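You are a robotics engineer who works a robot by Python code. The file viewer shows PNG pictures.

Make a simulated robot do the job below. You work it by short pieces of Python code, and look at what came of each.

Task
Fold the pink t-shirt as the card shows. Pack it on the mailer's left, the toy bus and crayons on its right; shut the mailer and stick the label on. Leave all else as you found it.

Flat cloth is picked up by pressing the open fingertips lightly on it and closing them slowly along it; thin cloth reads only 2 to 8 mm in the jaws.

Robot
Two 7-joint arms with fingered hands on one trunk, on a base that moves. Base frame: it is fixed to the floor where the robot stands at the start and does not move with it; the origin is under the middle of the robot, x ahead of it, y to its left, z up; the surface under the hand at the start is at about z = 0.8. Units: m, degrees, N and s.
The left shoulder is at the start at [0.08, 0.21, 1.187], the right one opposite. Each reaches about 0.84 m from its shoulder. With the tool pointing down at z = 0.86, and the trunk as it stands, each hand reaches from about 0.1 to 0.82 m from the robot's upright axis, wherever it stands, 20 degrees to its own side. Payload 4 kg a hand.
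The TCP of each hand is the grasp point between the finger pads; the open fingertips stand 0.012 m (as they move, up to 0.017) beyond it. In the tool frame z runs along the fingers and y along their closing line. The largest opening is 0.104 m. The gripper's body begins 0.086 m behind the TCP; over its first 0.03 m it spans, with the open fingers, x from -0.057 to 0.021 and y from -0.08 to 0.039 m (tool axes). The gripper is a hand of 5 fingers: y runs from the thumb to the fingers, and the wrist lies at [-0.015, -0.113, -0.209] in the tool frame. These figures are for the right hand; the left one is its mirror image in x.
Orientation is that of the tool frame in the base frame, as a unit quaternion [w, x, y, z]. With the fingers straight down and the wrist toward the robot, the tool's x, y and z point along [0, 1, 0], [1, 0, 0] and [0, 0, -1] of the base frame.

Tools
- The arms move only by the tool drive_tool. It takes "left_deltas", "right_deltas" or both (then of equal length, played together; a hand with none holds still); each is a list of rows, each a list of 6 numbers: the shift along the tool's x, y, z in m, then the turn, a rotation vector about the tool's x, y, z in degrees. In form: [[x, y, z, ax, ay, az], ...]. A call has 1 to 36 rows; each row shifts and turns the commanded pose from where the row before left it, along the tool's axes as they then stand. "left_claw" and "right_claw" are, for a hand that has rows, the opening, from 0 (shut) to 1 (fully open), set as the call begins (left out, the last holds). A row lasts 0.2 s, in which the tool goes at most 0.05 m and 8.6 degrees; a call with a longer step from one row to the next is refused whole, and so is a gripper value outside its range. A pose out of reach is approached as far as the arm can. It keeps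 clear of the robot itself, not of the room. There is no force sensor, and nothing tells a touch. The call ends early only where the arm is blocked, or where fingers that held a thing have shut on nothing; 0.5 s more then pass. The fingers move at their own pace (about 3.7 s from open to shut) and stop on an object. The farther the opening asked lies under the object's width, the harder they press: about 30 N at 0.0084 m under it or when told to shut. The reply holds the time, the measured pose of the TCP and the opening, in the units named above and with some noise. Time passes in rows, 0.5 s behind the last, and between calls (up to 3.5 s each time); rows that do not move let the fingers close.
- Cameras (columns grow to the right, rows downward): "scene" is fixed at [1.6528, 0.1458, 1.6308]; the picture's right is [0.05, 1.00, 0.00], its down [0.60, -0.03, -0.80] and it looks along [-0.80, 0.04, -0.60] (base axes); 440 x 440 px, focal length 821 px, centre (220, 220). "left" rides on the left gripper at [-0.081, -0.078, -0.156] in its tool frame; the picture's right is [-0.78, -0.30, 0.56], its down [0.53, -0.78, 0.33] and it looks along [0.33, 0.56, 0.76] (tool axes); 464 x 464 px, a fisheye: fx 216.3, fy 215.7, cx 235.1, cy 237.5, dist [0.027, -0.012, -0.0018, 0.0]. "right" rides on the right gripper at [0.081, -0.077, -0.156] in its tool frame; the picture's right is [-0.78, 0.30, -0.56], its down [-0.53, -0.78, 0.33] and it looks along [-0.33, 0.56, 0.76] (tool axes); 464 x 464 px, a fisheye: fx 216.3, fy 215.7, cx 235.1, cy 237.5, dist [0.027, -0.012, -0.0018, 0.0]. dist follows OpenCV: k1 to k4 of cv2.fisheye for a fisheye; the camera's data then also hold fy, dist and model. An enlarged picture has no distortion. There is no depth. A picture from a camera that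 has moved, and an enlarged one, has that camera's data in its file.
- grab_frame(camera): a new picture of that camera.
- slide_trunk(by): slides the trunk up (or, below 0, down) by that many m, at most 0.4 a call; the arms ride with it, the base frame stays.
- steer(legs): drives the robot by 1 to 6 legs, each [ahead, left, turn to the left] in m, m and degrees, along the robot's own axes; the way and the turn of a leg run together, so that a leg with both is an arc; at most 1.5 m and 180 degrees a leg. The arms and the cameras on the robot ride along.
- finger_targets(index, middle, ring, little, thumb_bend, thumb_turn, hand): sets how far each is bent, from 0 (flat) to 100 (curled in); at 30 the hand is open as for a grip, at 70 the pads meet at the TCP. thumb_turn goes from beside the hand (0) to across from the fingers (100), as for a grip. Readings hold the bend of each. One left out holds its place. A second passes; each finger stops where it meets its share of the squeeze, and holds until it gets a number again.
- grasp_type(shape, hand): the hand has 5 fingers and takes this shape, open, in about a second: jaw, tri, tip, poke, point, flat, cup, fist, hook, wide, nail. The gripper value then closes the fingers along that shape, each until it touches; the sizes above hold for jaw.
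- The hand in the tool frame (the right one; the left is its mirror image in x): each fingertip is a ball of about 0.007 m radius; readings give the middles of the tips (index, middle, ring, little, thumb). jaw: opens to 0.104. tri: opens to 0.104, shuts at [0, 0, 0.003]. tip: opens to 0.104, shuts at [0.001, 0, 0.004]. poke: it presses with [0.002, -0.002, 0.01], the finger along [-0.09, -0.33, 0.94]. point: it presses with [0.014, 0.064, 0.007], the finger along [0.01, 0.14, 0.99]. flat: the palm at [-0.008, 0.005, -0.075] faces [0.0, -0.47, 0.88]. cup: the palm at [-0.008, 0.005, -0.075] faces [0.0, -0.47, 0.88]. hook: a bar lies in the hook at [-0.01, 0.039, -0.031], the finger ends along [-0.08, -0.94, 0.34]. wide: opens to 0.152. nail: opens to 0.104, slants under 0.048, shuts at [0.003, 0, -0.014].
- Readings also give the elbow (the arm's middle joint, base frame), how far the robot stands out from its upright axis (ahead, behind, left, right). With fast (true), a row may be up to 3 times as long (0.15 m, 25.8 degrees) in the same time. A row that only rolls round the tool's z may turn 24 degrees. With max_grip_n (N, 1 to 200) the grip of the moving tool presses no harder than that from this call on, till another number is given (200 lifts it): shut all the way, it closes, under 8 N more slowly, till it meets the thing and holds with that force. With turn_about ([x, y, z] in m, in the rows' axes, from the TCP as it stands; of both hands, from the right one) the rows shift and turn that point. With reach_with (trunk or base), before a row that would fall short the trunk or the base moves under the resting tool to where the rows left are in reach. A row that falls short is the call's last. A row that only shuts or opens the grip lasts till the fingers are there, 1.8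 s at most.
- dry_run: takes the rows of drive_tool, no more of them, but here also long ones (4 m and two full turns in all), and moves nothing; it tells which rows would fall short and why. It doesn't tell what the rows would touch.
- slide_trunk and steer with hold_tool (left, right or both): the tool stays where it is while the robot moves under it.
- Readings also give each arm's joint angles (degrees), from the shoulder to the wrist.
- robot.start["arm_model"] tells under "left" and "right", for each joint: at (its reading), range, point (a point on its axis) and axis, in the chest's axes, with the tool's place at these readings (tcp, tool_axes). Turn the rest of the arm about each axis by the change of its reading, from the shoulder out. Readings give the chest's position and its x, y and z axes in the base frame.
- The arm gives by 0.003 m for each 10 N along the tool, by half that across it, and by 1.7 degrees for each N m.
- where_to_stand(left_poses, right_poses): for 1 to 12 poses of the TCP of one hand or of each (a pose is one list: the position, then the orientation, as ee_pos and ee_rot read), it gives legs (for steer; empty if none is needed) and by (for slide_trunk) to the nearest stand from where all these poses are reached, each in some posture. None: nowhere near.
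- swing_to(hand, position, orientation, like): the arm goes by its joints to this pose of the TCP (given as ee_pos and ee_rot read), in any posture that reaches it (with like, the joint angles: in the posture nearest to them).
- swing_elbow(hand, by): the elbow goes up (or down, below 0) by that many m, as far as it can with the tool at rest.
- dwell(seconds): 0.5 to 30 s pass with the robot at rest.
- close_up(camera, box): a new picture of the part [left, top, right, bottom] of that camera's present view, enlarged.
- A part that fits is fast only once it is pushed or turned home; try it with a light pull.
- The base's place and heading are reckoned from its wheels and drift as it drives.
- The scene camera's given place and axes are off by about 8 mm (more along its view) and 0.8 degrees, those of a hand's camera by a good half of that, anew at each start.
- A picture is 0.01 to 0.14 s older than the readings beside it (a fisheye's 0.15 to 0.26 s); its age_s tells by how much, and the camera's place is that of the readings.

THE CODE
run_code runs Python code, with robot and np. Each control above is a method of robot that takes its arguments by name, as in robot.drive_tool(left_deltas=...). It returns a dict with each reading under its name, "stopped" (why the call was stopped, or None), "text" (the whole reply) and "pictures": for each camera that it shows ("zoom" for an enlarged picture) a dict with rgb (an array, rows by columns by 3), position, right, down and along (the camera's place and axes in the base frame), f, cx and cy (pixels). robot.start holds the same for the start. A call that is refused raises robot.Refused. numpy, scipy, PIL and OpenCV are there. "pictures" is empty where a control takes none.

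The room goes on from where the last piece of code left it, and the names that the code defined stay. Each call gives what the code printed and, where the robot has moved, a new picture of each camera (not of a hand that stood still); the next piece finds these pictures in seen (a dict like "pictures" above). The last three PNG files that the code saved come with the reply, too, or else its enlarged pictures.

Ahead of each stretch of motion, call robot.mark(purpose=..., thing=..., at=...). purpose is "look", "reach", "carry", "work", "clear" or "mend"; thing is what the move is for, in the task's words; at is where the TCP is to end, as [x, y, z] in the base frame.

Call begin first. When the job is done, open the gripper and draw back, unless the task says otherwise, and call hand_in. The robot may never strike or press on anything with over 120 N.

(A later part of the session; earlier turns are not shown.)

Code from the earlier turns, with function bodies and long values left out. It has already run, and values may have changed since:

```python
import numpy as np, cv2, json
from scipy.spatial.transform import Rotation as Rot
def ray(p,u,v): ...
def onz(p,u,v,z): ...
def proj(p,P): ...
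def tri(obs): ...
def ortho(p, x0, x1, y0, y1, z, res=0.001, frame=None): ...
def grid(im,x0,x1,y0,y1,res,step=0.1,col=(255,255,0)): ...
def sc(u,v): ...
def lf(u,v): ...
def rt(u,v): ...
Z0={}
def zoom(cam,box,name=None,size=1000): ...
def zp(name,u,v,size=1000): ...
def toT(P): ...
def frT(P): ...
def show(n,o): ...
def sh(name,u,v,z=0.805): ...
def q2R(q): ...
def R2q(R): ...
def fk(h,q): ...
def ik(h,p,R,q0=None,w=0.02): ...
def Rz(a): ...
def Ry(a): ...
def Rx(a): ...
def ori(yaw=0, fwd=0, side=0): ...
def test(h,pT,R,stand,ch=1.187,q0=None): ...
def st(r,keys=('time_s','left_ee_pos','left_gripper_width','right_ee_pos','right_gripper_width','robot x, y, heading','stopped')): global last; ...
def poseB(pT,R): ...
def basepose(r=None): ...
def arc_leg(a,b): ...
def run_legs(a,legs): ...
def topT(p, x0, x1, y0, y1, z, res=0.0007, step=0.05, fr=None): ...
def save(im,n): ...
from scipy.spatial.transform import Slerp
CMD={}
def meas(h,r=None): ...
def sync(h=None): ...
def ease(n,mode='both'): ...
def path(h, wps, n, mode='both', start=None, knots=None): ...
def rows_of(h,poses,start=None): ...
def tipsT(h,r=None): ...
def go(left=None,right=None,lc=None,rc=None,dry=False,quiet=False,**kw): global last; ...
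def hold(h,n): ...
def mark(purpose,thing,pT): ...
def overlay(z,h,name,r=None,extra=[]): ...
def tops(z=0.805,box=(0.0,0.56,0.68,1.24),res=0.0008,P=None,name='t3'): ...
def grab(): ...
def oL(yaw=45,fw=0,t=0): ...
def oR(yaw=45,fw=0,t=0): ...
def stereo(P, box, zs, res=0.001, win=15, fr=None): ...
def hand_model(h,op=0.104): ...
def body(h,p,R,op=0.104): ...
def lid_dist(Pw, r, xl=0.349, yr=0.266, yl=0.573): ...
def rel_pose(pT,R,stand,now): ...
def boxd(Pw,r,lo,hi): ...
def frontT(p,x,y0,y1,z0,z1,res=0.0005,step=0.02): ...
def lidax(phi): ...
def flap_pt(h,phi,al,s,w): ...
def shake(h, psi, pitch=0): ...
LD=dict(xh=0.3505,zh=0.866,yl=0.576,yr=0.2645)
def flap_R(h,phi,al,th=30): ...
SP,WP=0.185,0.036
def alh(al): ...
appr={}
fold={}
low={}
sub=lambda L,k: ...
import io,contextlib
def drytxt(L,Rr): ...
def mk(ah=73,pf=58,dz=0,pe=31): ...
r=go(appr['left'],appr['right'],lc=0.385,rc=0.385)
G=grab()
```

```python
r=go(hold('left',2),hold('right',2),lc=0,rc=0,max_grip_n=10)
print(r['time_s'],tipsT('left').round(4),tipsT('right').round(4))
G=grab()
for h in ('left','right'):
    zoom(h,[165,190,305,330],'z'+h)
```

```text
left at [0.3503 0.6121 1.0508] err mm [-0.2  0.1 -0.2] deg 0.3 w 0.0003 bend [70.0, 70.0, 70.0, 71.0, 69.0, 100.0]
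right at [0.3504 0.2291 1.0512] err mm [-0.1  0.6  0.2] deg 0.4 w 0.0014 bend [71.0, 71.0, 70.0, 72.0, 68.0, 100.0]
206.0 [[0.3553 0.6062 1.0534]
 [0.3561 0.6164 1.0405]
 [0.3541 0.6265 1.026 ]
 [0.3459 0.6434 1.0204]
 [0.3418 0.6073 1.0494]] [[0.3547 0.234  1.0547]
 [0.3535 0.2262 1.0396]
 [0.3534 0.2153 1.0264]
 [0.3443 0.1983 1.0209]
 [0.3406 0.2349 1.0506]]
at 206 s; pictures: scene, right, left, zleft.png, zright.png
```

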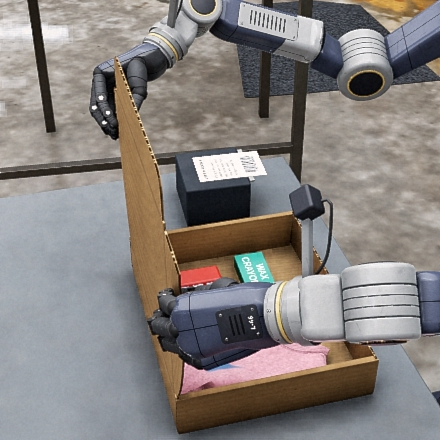

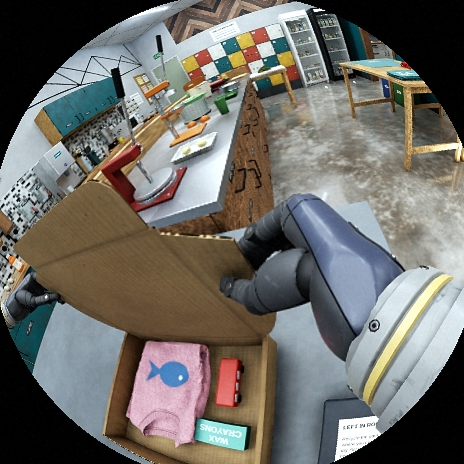

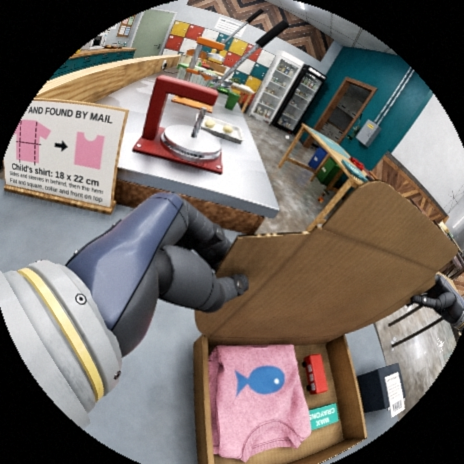

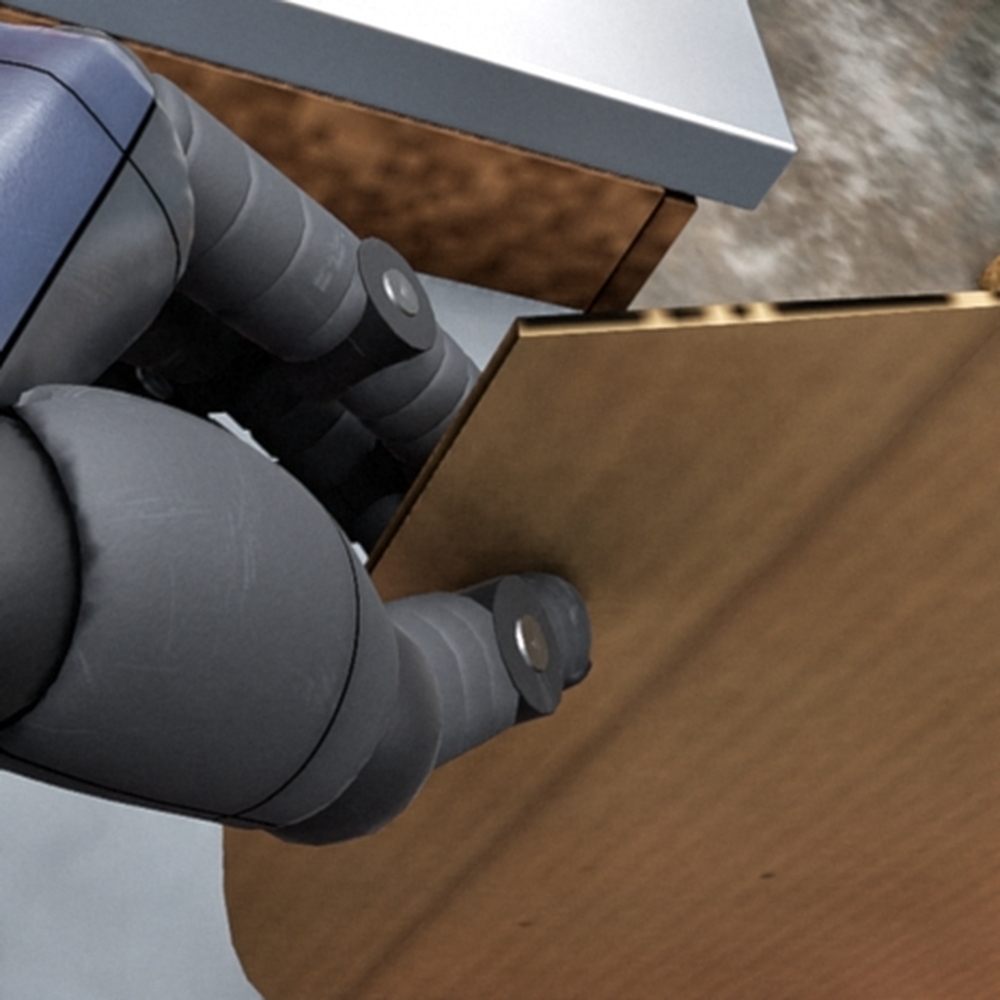

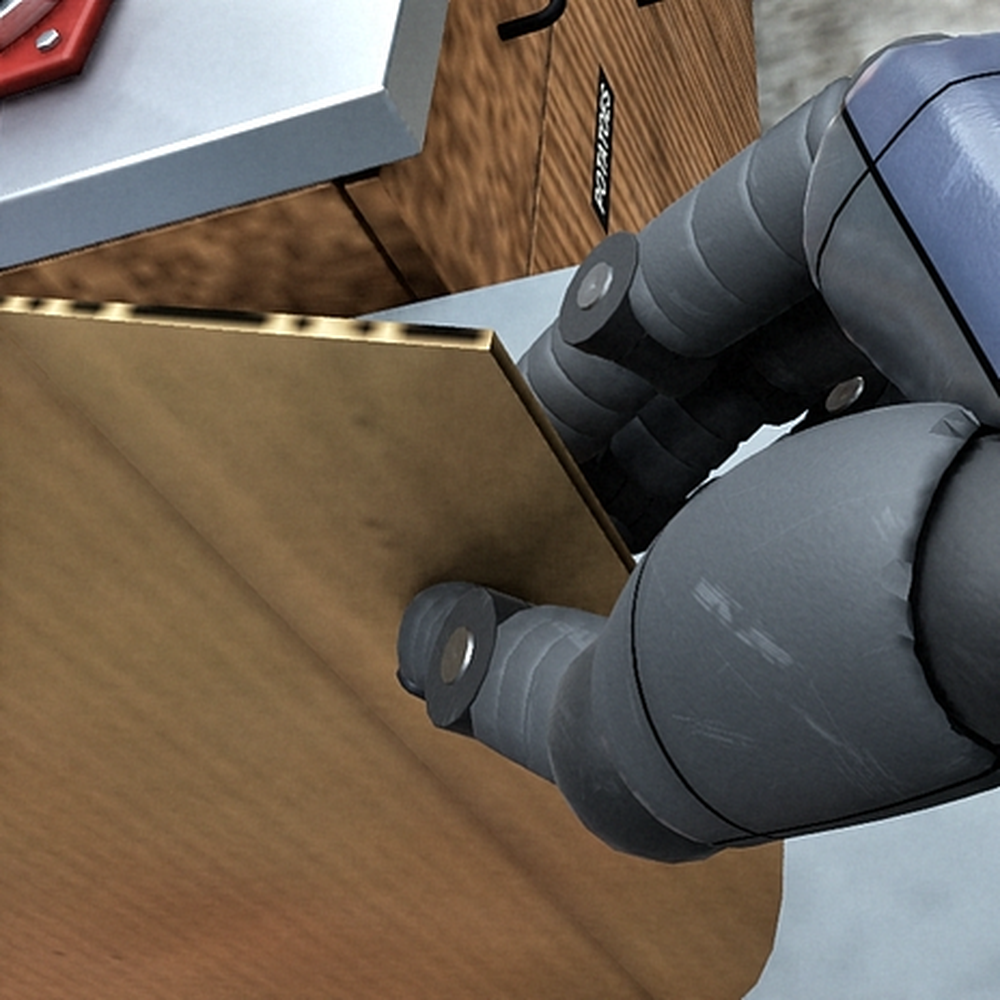

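```python
OFF=np.array([0,-0.001,0.004])
for h in ('left','right'): print(CMD[h][0]+CMD[h][1]@OFF)
SP2,WP2=0.183,0.0325
def fpose(h,phi,al,phih,alh_):
    R=flap_R(h,phih,alh_); return (flap_pt(h,phi,al,SP2,WP2)-R@OFF,R)
def alh(al): return np.interp(al,[0,20,45,70,97],[14,33,52,64,73])
F={h:[fpose(h,90,a,90,alh(a)) for a in 50*np.array(ease(9,'both'))] for h in ('left','right')}
print(F['left'][0][0]-CMD['left'][0])
mark('work',"mailer's side flaps",F['right'][-1][0])
r=go(F['left'],F['right'])
print(tipsT('left').round(4),tipsT('right').round(4))
for h in ('left','right'):
    zoom(h,[115,170,355,410],'z'+h)
    ex=[flap_pt(h,90,50,s,w) for s in (0.12,0.185,0.232) for w in (0,0.053)]+[flap_pt(h,90,0,0.249,0),flap_pt(h,90,0,0,0)]
    overlay(Z0['z'+h],h,'z'+h,extra=ex)
```

```text
[0.3504 0.6084 1.049 ]
[0.3504 0.2321 1.049 ]
[-0.0014  0.0001  0.    ]
left at [0.3224 0.6049 1.0519] err mm [-1.   5.2  0.9] deg 0.6 w 0.001 bend [70.0, 70.0, 68.0, 71.0, 69.0, 100.0]
right at [0.3226 0.2357 1.0522] err mm [-0.8 -5.1  1.2] deg 0.7 w 0.0 bend [71.0, 70.0, 69.0, 72.0, 68.0, 100.0]
[[0.3291 0.6043 1.0544]
 [0.3235 0.6125 1.04  ]
 [0.3165 0.6205 1.0272]
 [0.2987 0.6257 1.0214]
 [0.3179 0.5972 1.0497]] [[0.3291 0.2359 1.056 ]
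 [0.3251 0.2312 1.0408]
 [0.3166 0.2217 1.0279]
 [0.2979 0.2167 1.0217]
 [0.3194 0.2457 1.0506]]
at 208 s; pictures: scene, right, left, zleft.png, zright.png
```

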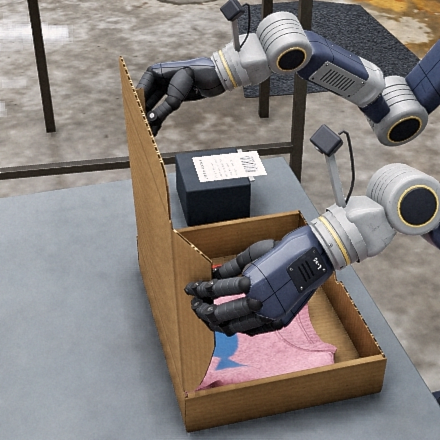

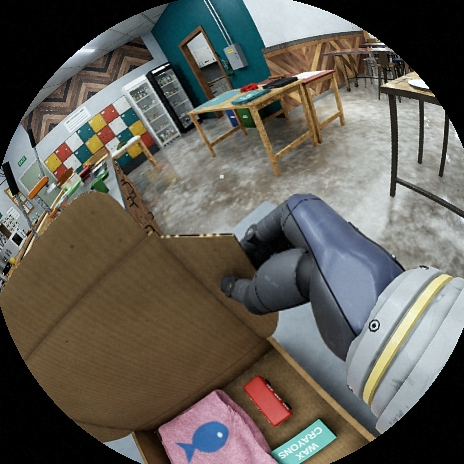

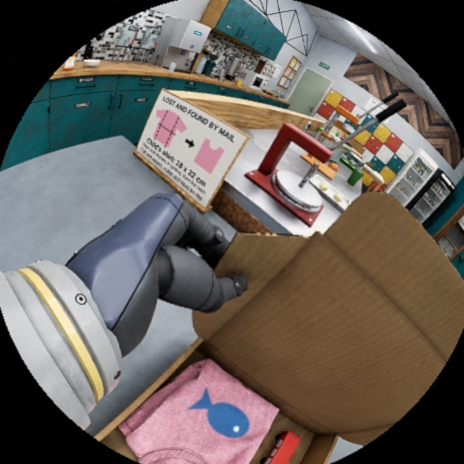

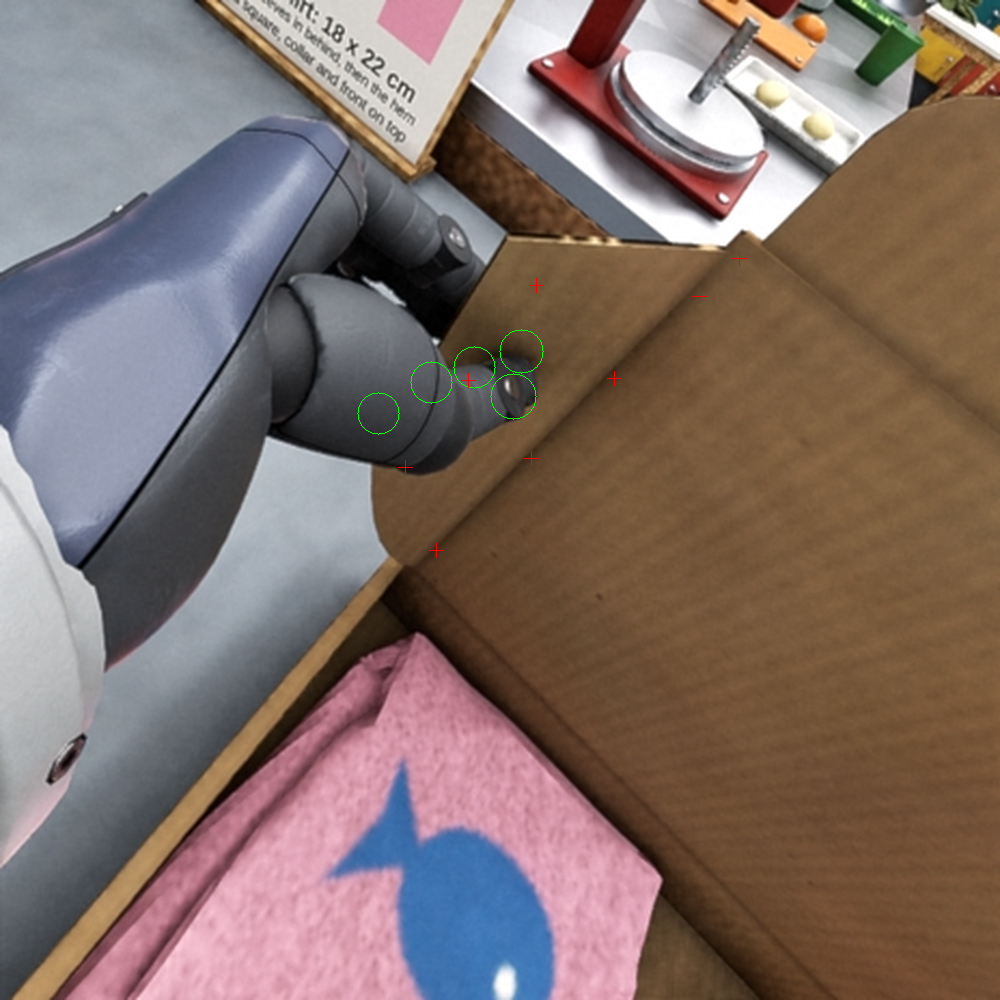

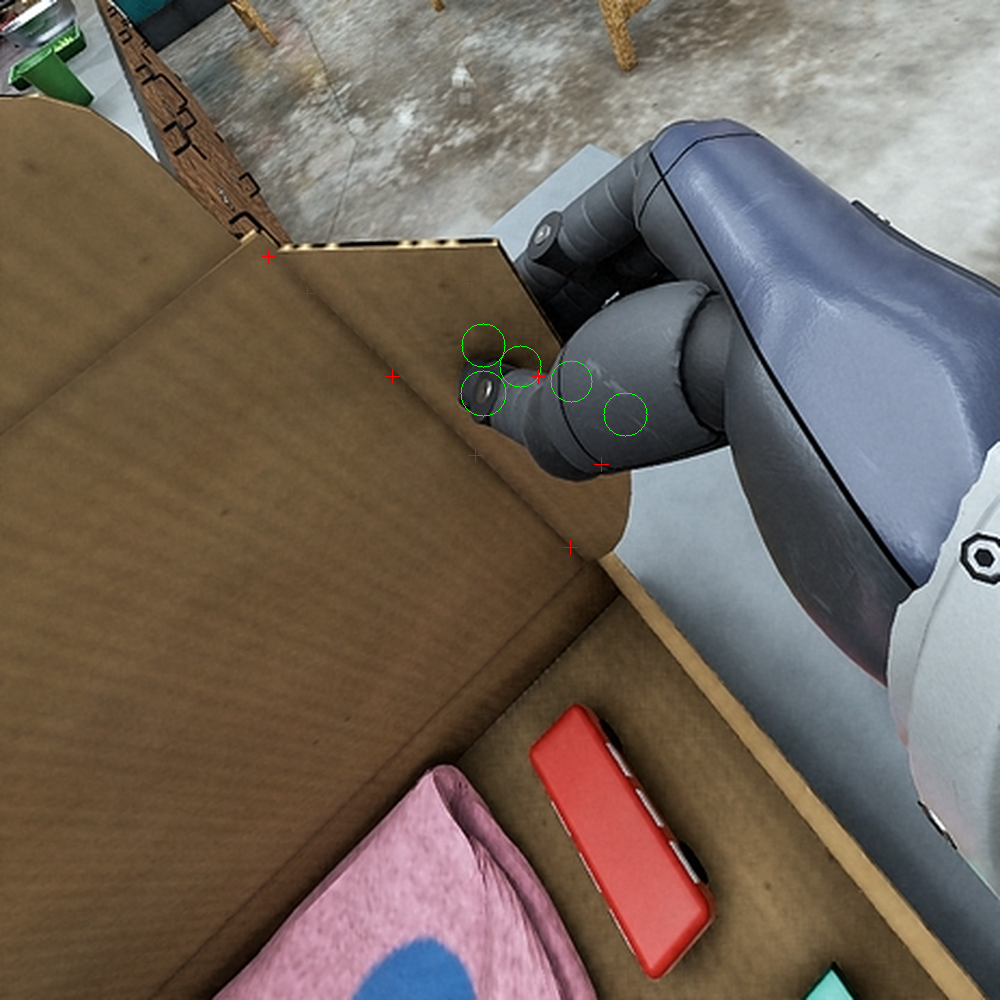

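```python
def alh(al): return np.interp(al,[0,20,45,70,102],[14,33,52,65,74])
F={h:[fpose(h,90,a,90,alh(a)) for a in 50+52*np.array(ease(9,'both'))] for h in ('left','right')}
mark('work',"mailer's side flaps",F['right'][-1][0])
r=go(F['left'],F['right'])
print(tipsT('left').round(4),tipsT('right').round(4))
for h in ('left','right'):
    zoom(h,[115,170,355,410],'z'+h)
    ex=[flap_pt(h,90,90,s,w) for s in (0.12,0.185,0.232) for w in (0,0.053)]+[flap_pt(h,90,0,0.249,0),flap_pt(h,90,0,0,0)]
    overlay(Z0['z'+h],h,'z'+h,extra=ex)
G=grab()
tops(0.864,(0.03,0.42,0.18,0.66),0.0006,G,'t3')
```

```text
left at [0.3146 0.5771 1.0525] err mm [-1.1  6.   1.5] deg 0.7 w 0.0003 bend [68.0, 71.0, 71.0, 71.0, 69.0, 100.0]
right at [0.3149 0.2634 1.0526] err mm [-0.7 -6.   1.6] deg 0.6 w 0.0 bend [70.0, 71.0, 71.0, 72.0, 69.0, 100.0]
[[0.3233 0.5835 1.0554]
 [0.3136 0.5841 1.0412]
 [0.3021 0.5851 1.0288]
 [0.2854 0.5885 1.0218]
 [0.315  0.57   1.0532]] [[0.3227 0.2597 1.0567]
 [0.3143 0.2586 1.0407]
 [0.3022 0.2555 1.0292]
 [0.2853 0.2538 1.0221]
 [0.3164 0.2726 1.0528]]
at 210 s; pictures: scene, right, left, zleft.png, zright.png, t3.png
```

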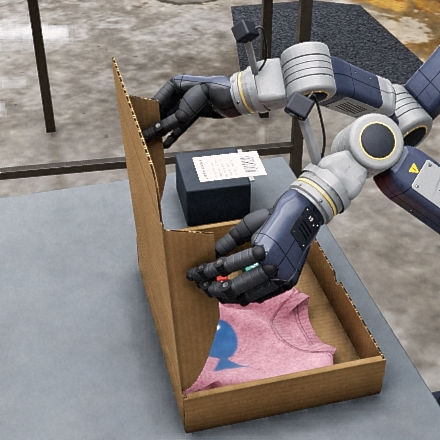

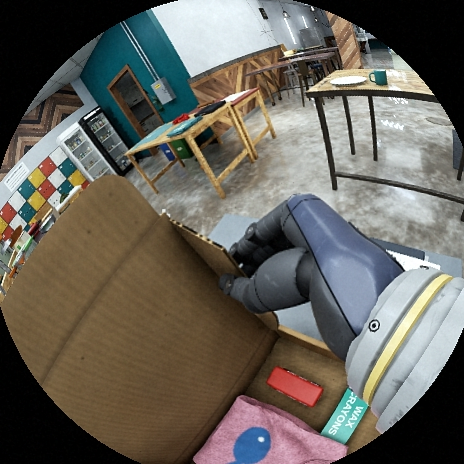

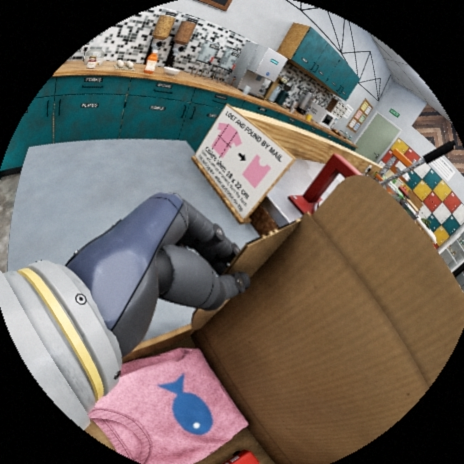

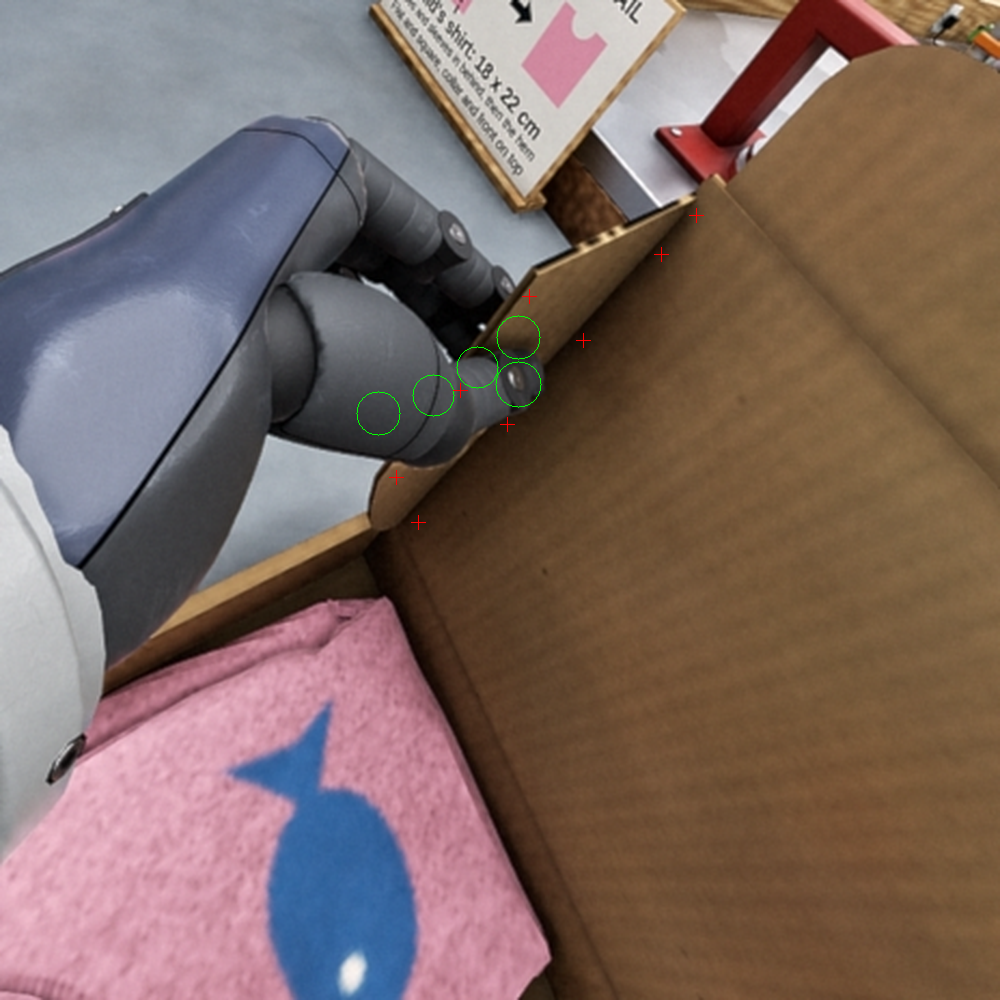

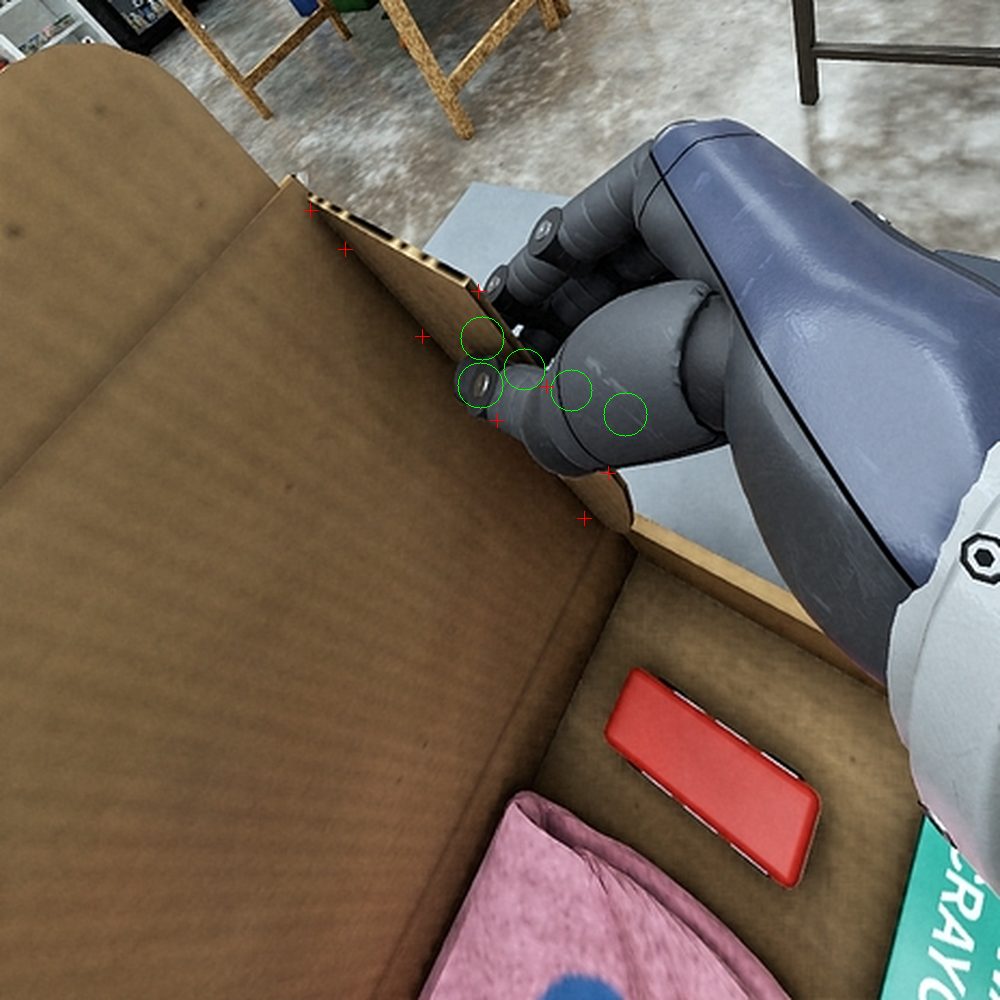

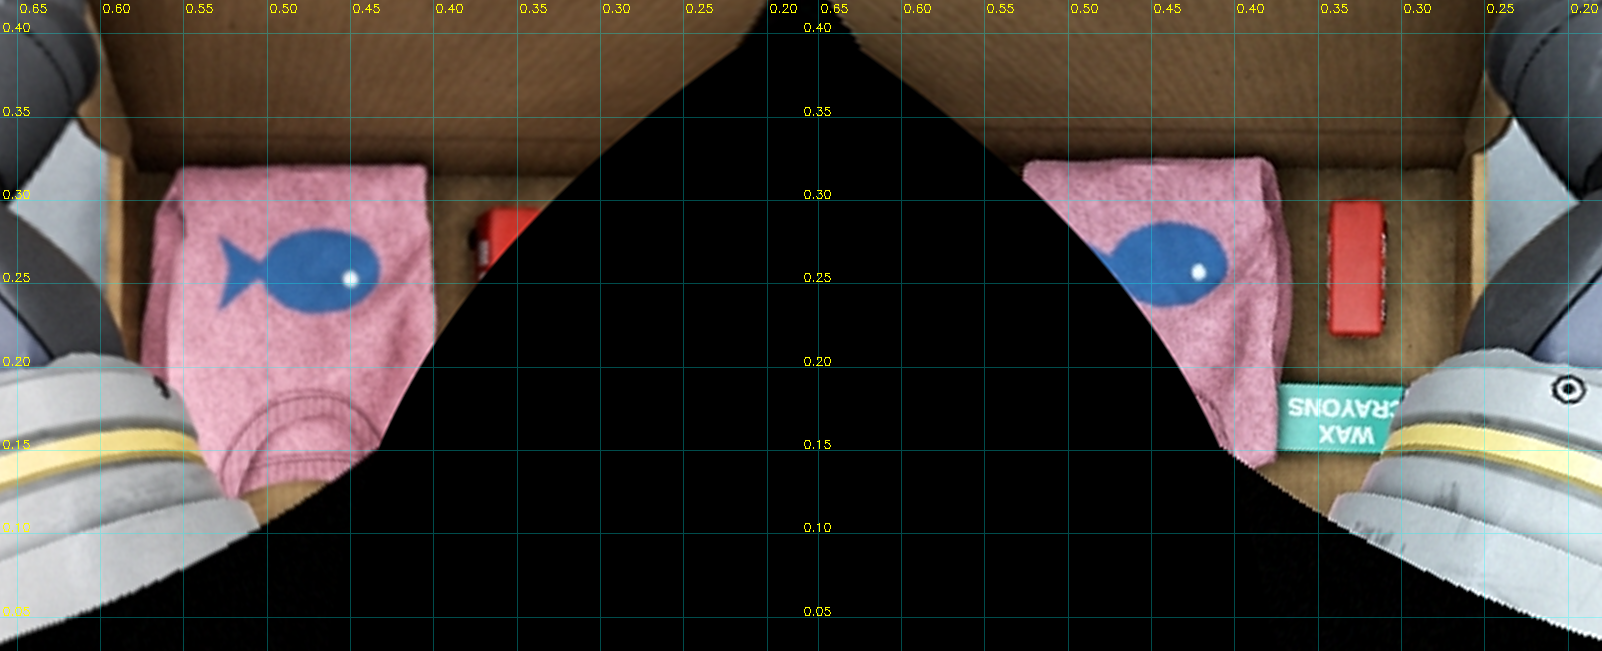

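```python
LD['xh']=0.340; SP2=0.180
def lowp(h,f,al): return fpose(h,f,al,np.interp(f,[28,45,60,93.3],[63,65,69,90]),74)
e=np.array(ease(11,'both'))
F={h:[lowp(h,93.3-38.3*t,102+7*min(1,2*t)) for t in e] for h in ('left','right')}
print(F['left'][0][0]-CMD['left'][0])
t=drytxt(F['left']+[lowp('left',f,107) for f in (50,45,40,35,30)],F['right']+[lowp('right',f,107) for f in (50,45,40,35,30)]); print(t)
if t.startswith('every'):
    mark('work',"mailer's lid",F['right'][-1][0])
    r=go(F['left'],F['right'])
    print(tipsT('left').round(4),tipsT('right').round(4),r['right_joint angles'],r['left_joint angles'])
    for h in ('left','right'):
        zoom(h,[115,170,355,410],'z'+h)
        ex=[flap_pt(h,55,90,s,w) for s in (0.12,0.185,0.232) for w in (0,0.053)]+[flap_pt(h,55,0,0.249,0),flap_pt(h,90,0,0,0)]
        overlay(Z0['z'+h],h,'z'+h,extra=ex)
```

```text
[-0.0045 -0.0003 -0.0021]
every row is in reach
left at [0.205  0.5731 1.0013] err mm [-3.   5.8  4.8] deg 1.0 w 0.0018 bend [66.0, 71.0, 71.0, 71.0, 68.0, 100.0]
right at [0.2053 0.267  1.0016] err mm [-2.7 -6.2  5.1] deg 1.2 w 0.0 bend [69.0, 70.0, 71.0, 72.0, 69.0, 100.0]
[[0.213  0.5798 1.0076]
 [0.2085 0.58   0.9905]
 [0.2026 0.581  0.9746]
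 [0.1899 0.5843 0.9617]
 [0.205  0.5647 1.0012]] [[0.2114 0.262  1.0074]
 [0.2092 0.2619 0.9912]
 [0.2025 0.2592 0.975 ]
 [0.1896 0.2577 0.962 ]
 [0.2066 0.275  1.0008]] [8.5, 13.1, -36.3, 97.6, -66.0, -56.3, 146.9] [16.1, 13.4, -43.9, 98.3, -64.9, -56.6, 147.5]
at 213 s; pictures: scene, right, left, zleft.png, zright.png
```

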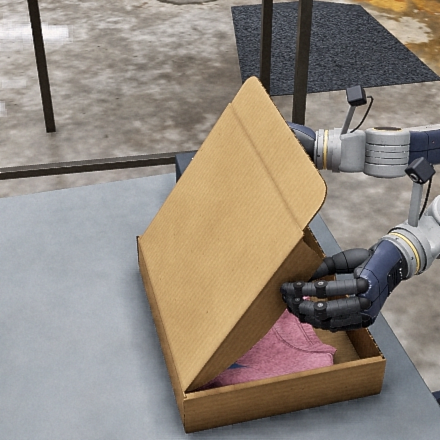

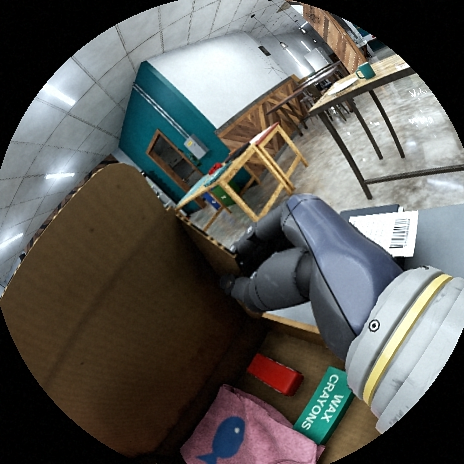

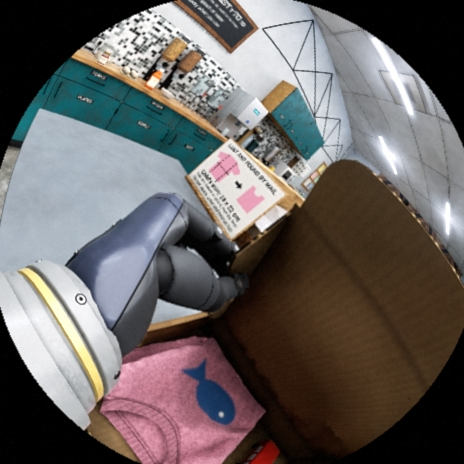

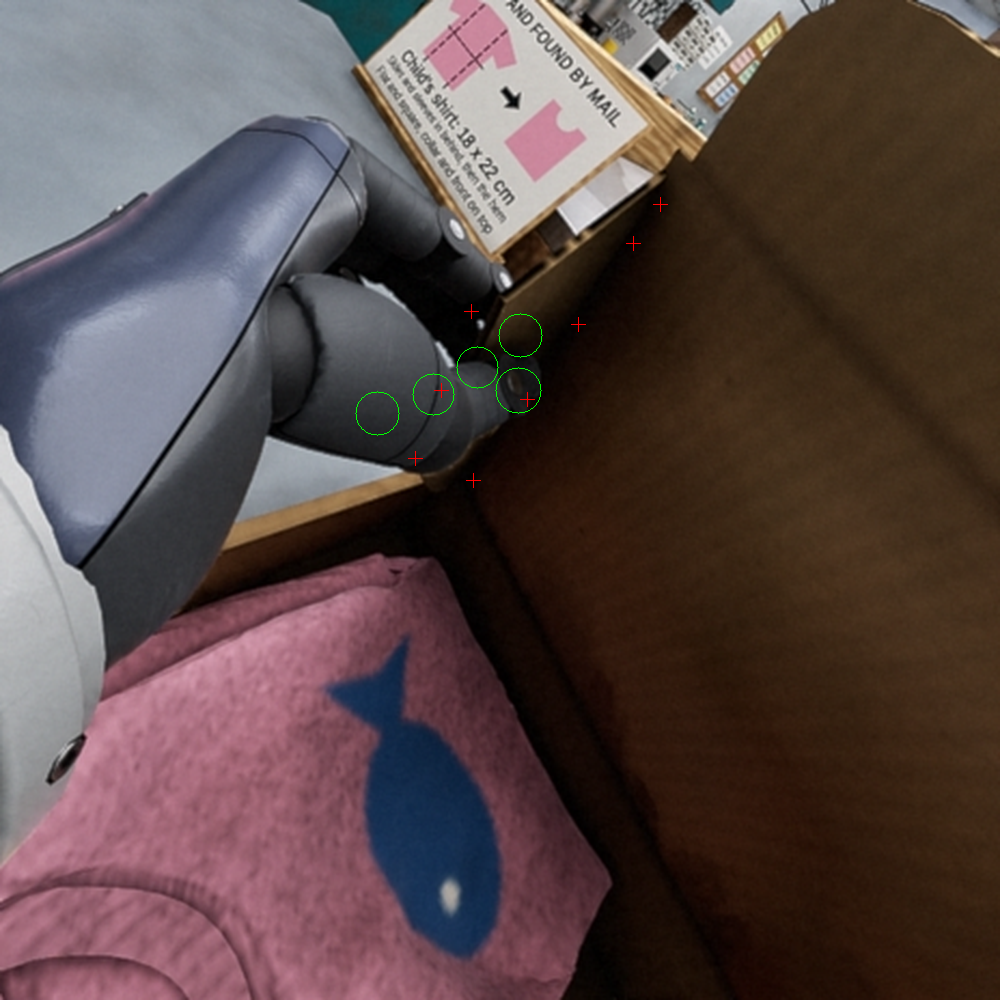

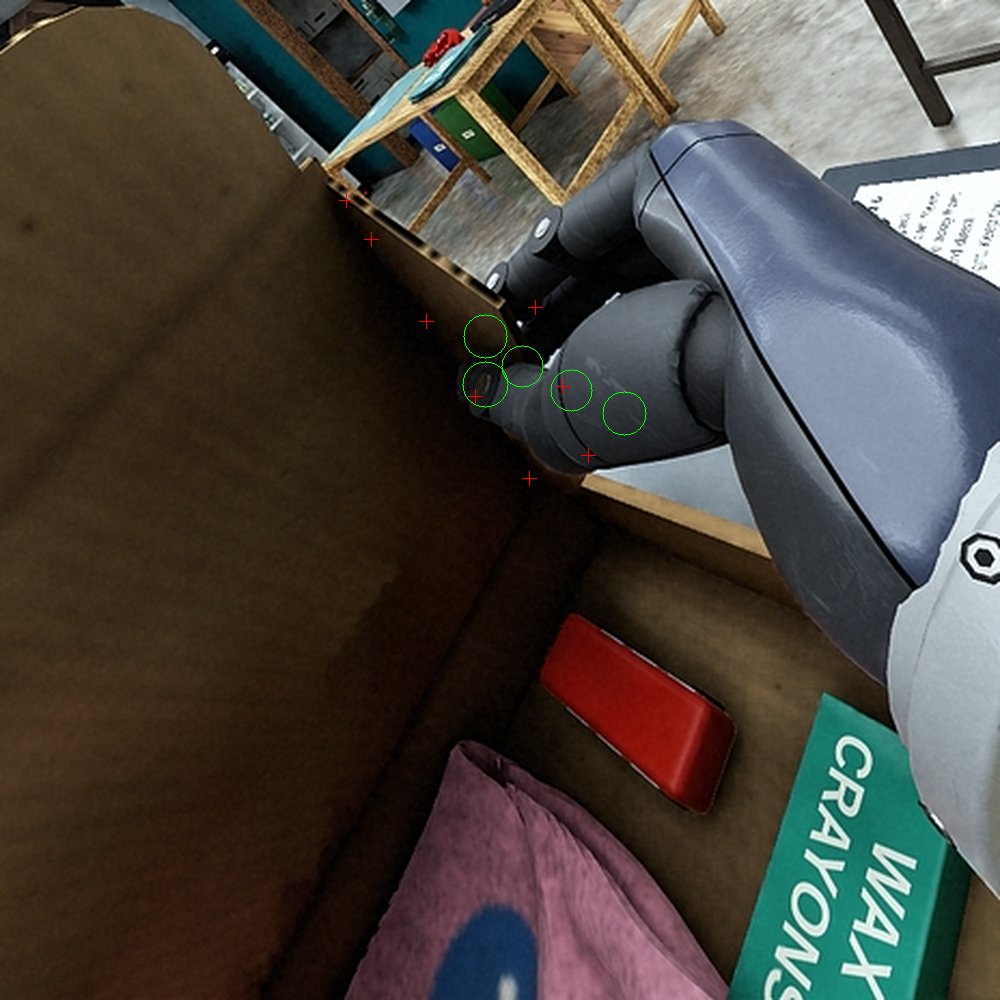

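```python
e=np.array(ease(9,'both'))
F={}
for h in ('left','right'):
    F[h]=[]
    for t in e:
        SP2=0.180+0.0045*min(1,2*t); F[h].append(lowp(h,55-25.5*t,109-2*t))
    print([round(float(boxd(*body(h,p,R,0.0),(0.077,0.254,0.8),(0.342,0.59,0.864)).min()),3) for p,R in F[h]])
t=drytxt(F['left'],F['right']); print(t)
if t.startswith('every'):
    mark('work',"mailer's lid",F['right'][-1][0])
    r=go(F['left'],F['right'])
    print(tipsT('left').round(4),tipsT('right').round(4),r['right_joint angles'],r['left_joint angles'])
    for h in ('left','right'):
        zoom(h,[115,170,355,410],'z'+h)
    zoom('scene',[160,220,400,440],'zs')
```

```text
[0.083, 0.077, 0.069, 0.06, 0.05, 0.04, 0.029, 0.021, 0.018]
[0.083, 0.077, 0.069, 0.06, 0.05, 0.04, 0.029, 0.021, 0.018]
every row is in reach
left at [0.1591 0.5739 0.9339] err mm [-1.4  5.4  3.7] deg 1.2 w 0.0014 bend [67.0, 71.0, 71.0, 71.0, 69.0, 100.0]
right at [0.1591 0.2678 0.9352] err mm [-1.4 -4.3  5. ] deg 0.9 w 0.001 bend [70.0, 71.0, 71.0, 72.0, 69.0, 100.0]
[[0.1657 0.5805 0.9418]
 [0.1614 0.5782 0.9234]
 [0.1587 0.5817 0.9071]
 [0.147  0.5849 0.8932]
 [0.1591 0.5652 0.9334]] [[0.1629 0.2625 0.941 ]
 [0.164  0.2635 0.9255]
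 [0.1584 0.26   0.9085]
 [0.1467 0.2583 0.8945]
 [0.1595 0.2773 0.9346]] [10.9, -1.6, -36.0, 93.3, -91.5, -48.2, 171.4] [19.6, -2.5, -42.9, 93.7, -92.0, -47.0, 171.5]
at 215 s; pictures: scene, right, left, zleft.png, zright.png, zs.png
```

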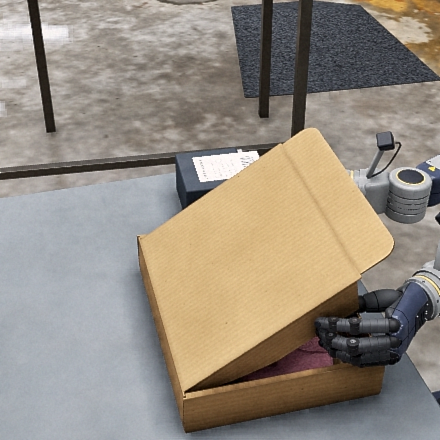

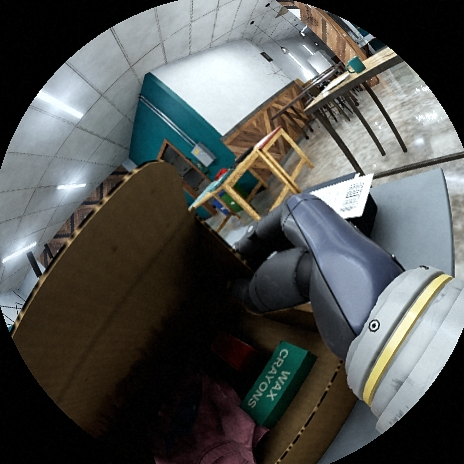

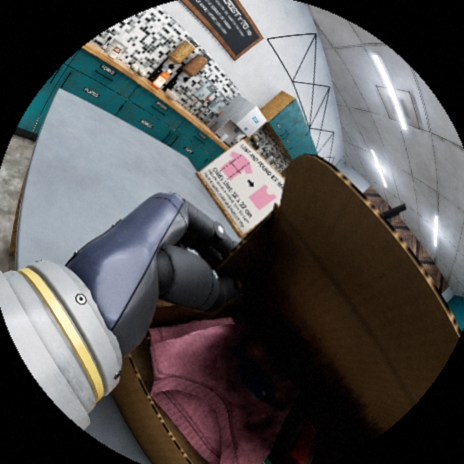

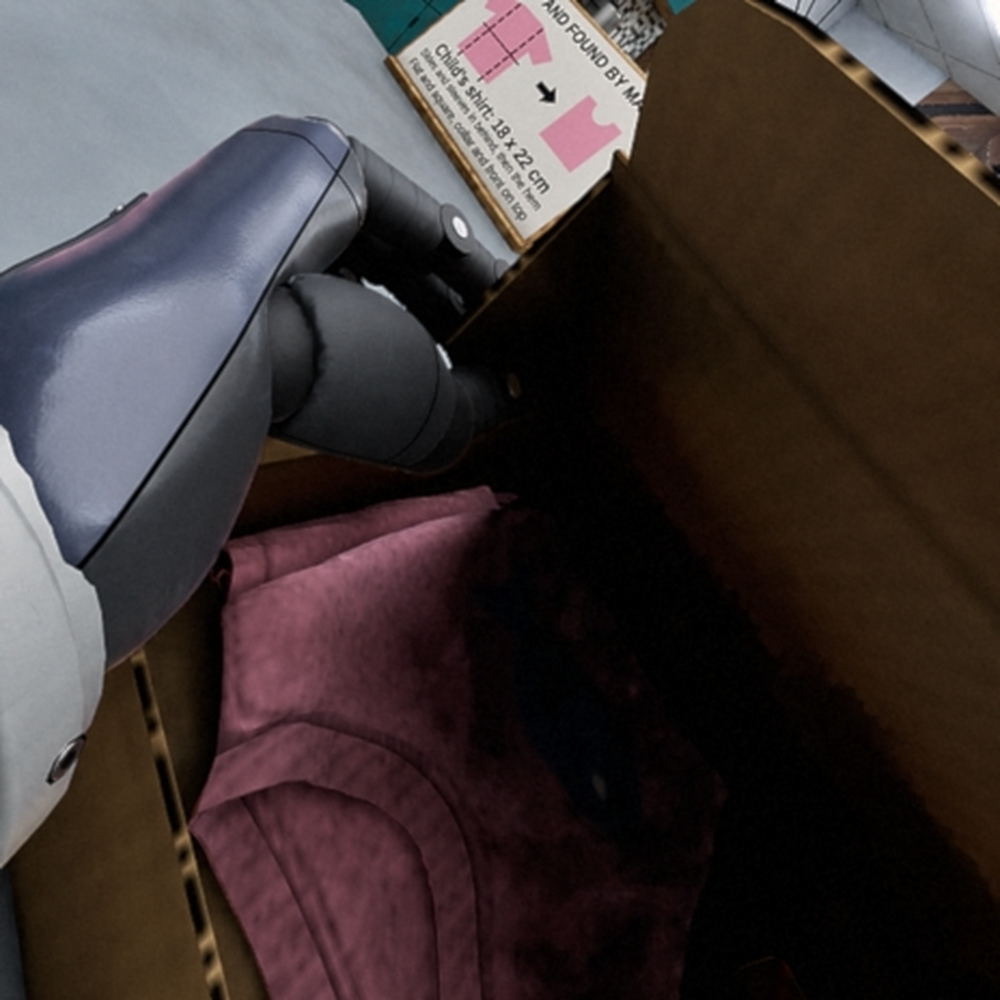

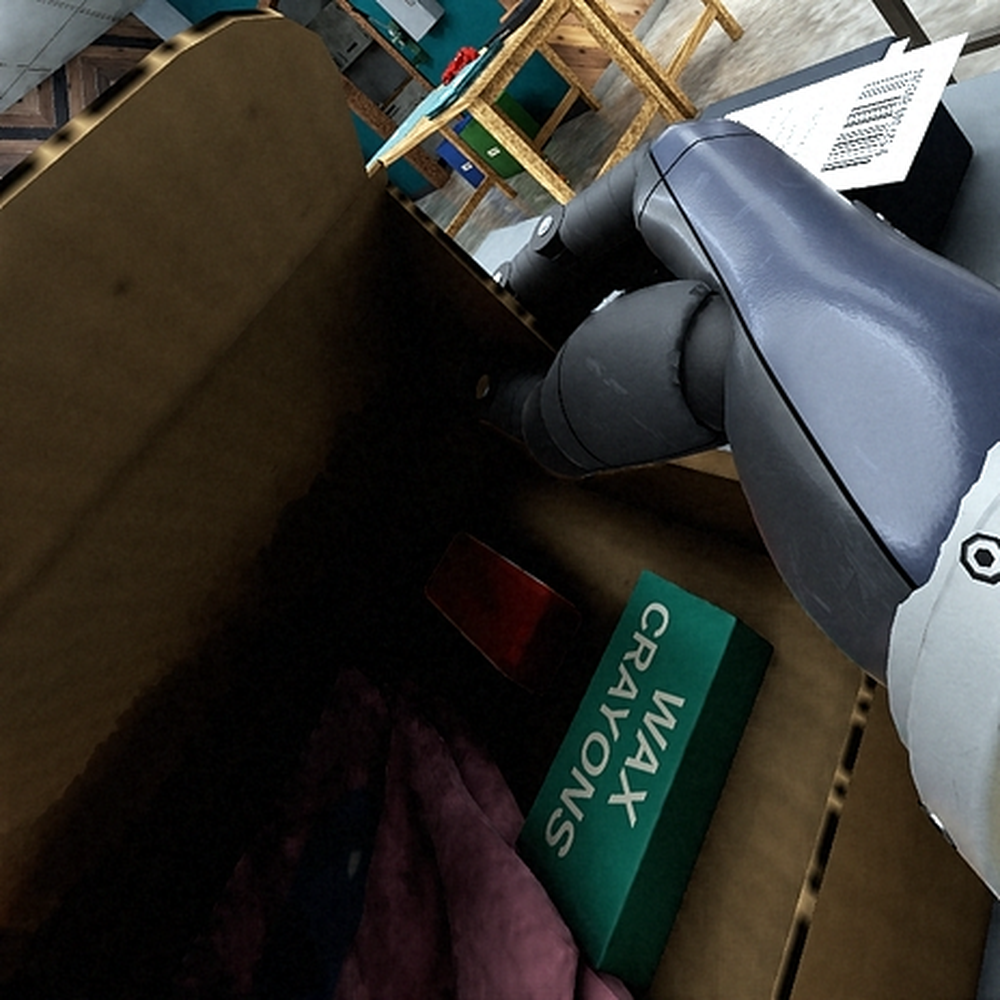

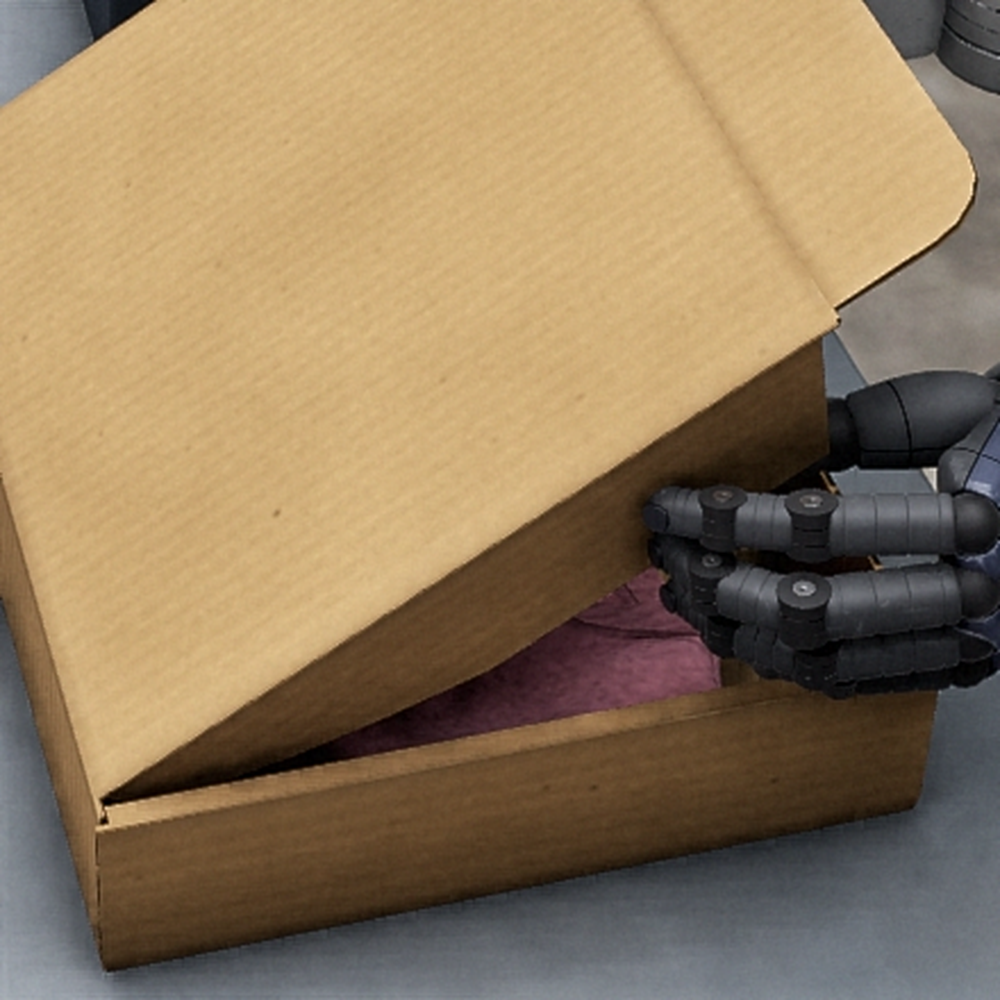

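```python
for h in ('left','right'):
    p,R=meas(h); print(h,'rot err',np.degrees(Rot.from_matrix(R@CMD[h][1].T).as_rotvec()).round(2))
F={h:path(h,[(CMD[h][0]+np.array([0,sg*0.010,0.0]),None)],3) for h,sg in (('left',1),('right',-1))}
print(drytxt(F['left'],F['right']))
mark('work',"mailer's side flaps",F['right'][-1][0])
r=go(F['left'],F['right'])
print(tipsT('left').round(4),tipsT('right').round(4),r['right_joint angles'],r['left_joint angles'])
for h in ('left','right'):
    p,R=meas(h); print(h,'rot err',np.degrees(Rot.from_matrix(R@CMD[h][1].T).as_rotvec()).round(2))
zoom('scene',[160,220,400,440],'zs')
```

```text
left rot err [-0.59 -0.65  0.8 ]
right rot err [ 0.32 -0.76 -0.46]
every row is in reach
left at [0.1595 0.5812 0.9329] err mm [-1.   2.8  2.7] deg 0.7 w 0.0019 bend [70.0, 71.0, 71.0, 71.0, 69.0, 100.0]
right at [0.1591 0.2609 0.9342] err mm [-1.4 -1.2  4. ] deg 0.8 w 0.001 bend [71.0, 71.0, 71.0, 72.0, 69.0, 100.0]
[[0.1647 0.5852 0.9404]
 [0.1619 0.5865 0.9226]
 [0.1592 0.5892 0.9061]
 [0.1475 0.5926 0.8923]
 [0.1595 0.5726 0.9323]] [[0.1631 0.2576 0.9399]
 [0.1641 0.2567 0.9245]
 [0.1586 0.2531 0.9075]
 [0.1468 0.2513 0.8935]
 [0.1605 0.2698 0.9334]] [11.8, -2.6, -34.7, 94.0, -92.0, -45.5, 171.3] [20.5, -3.6, -41.3, 94.3, -93.0, -44.0, 171.6]
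left rot err [-0.24 -0.57  0.22]
right rot err [ 0.21 -0.73  0.01]
at 216 s; pictures: scene, right, left, zs.png
```

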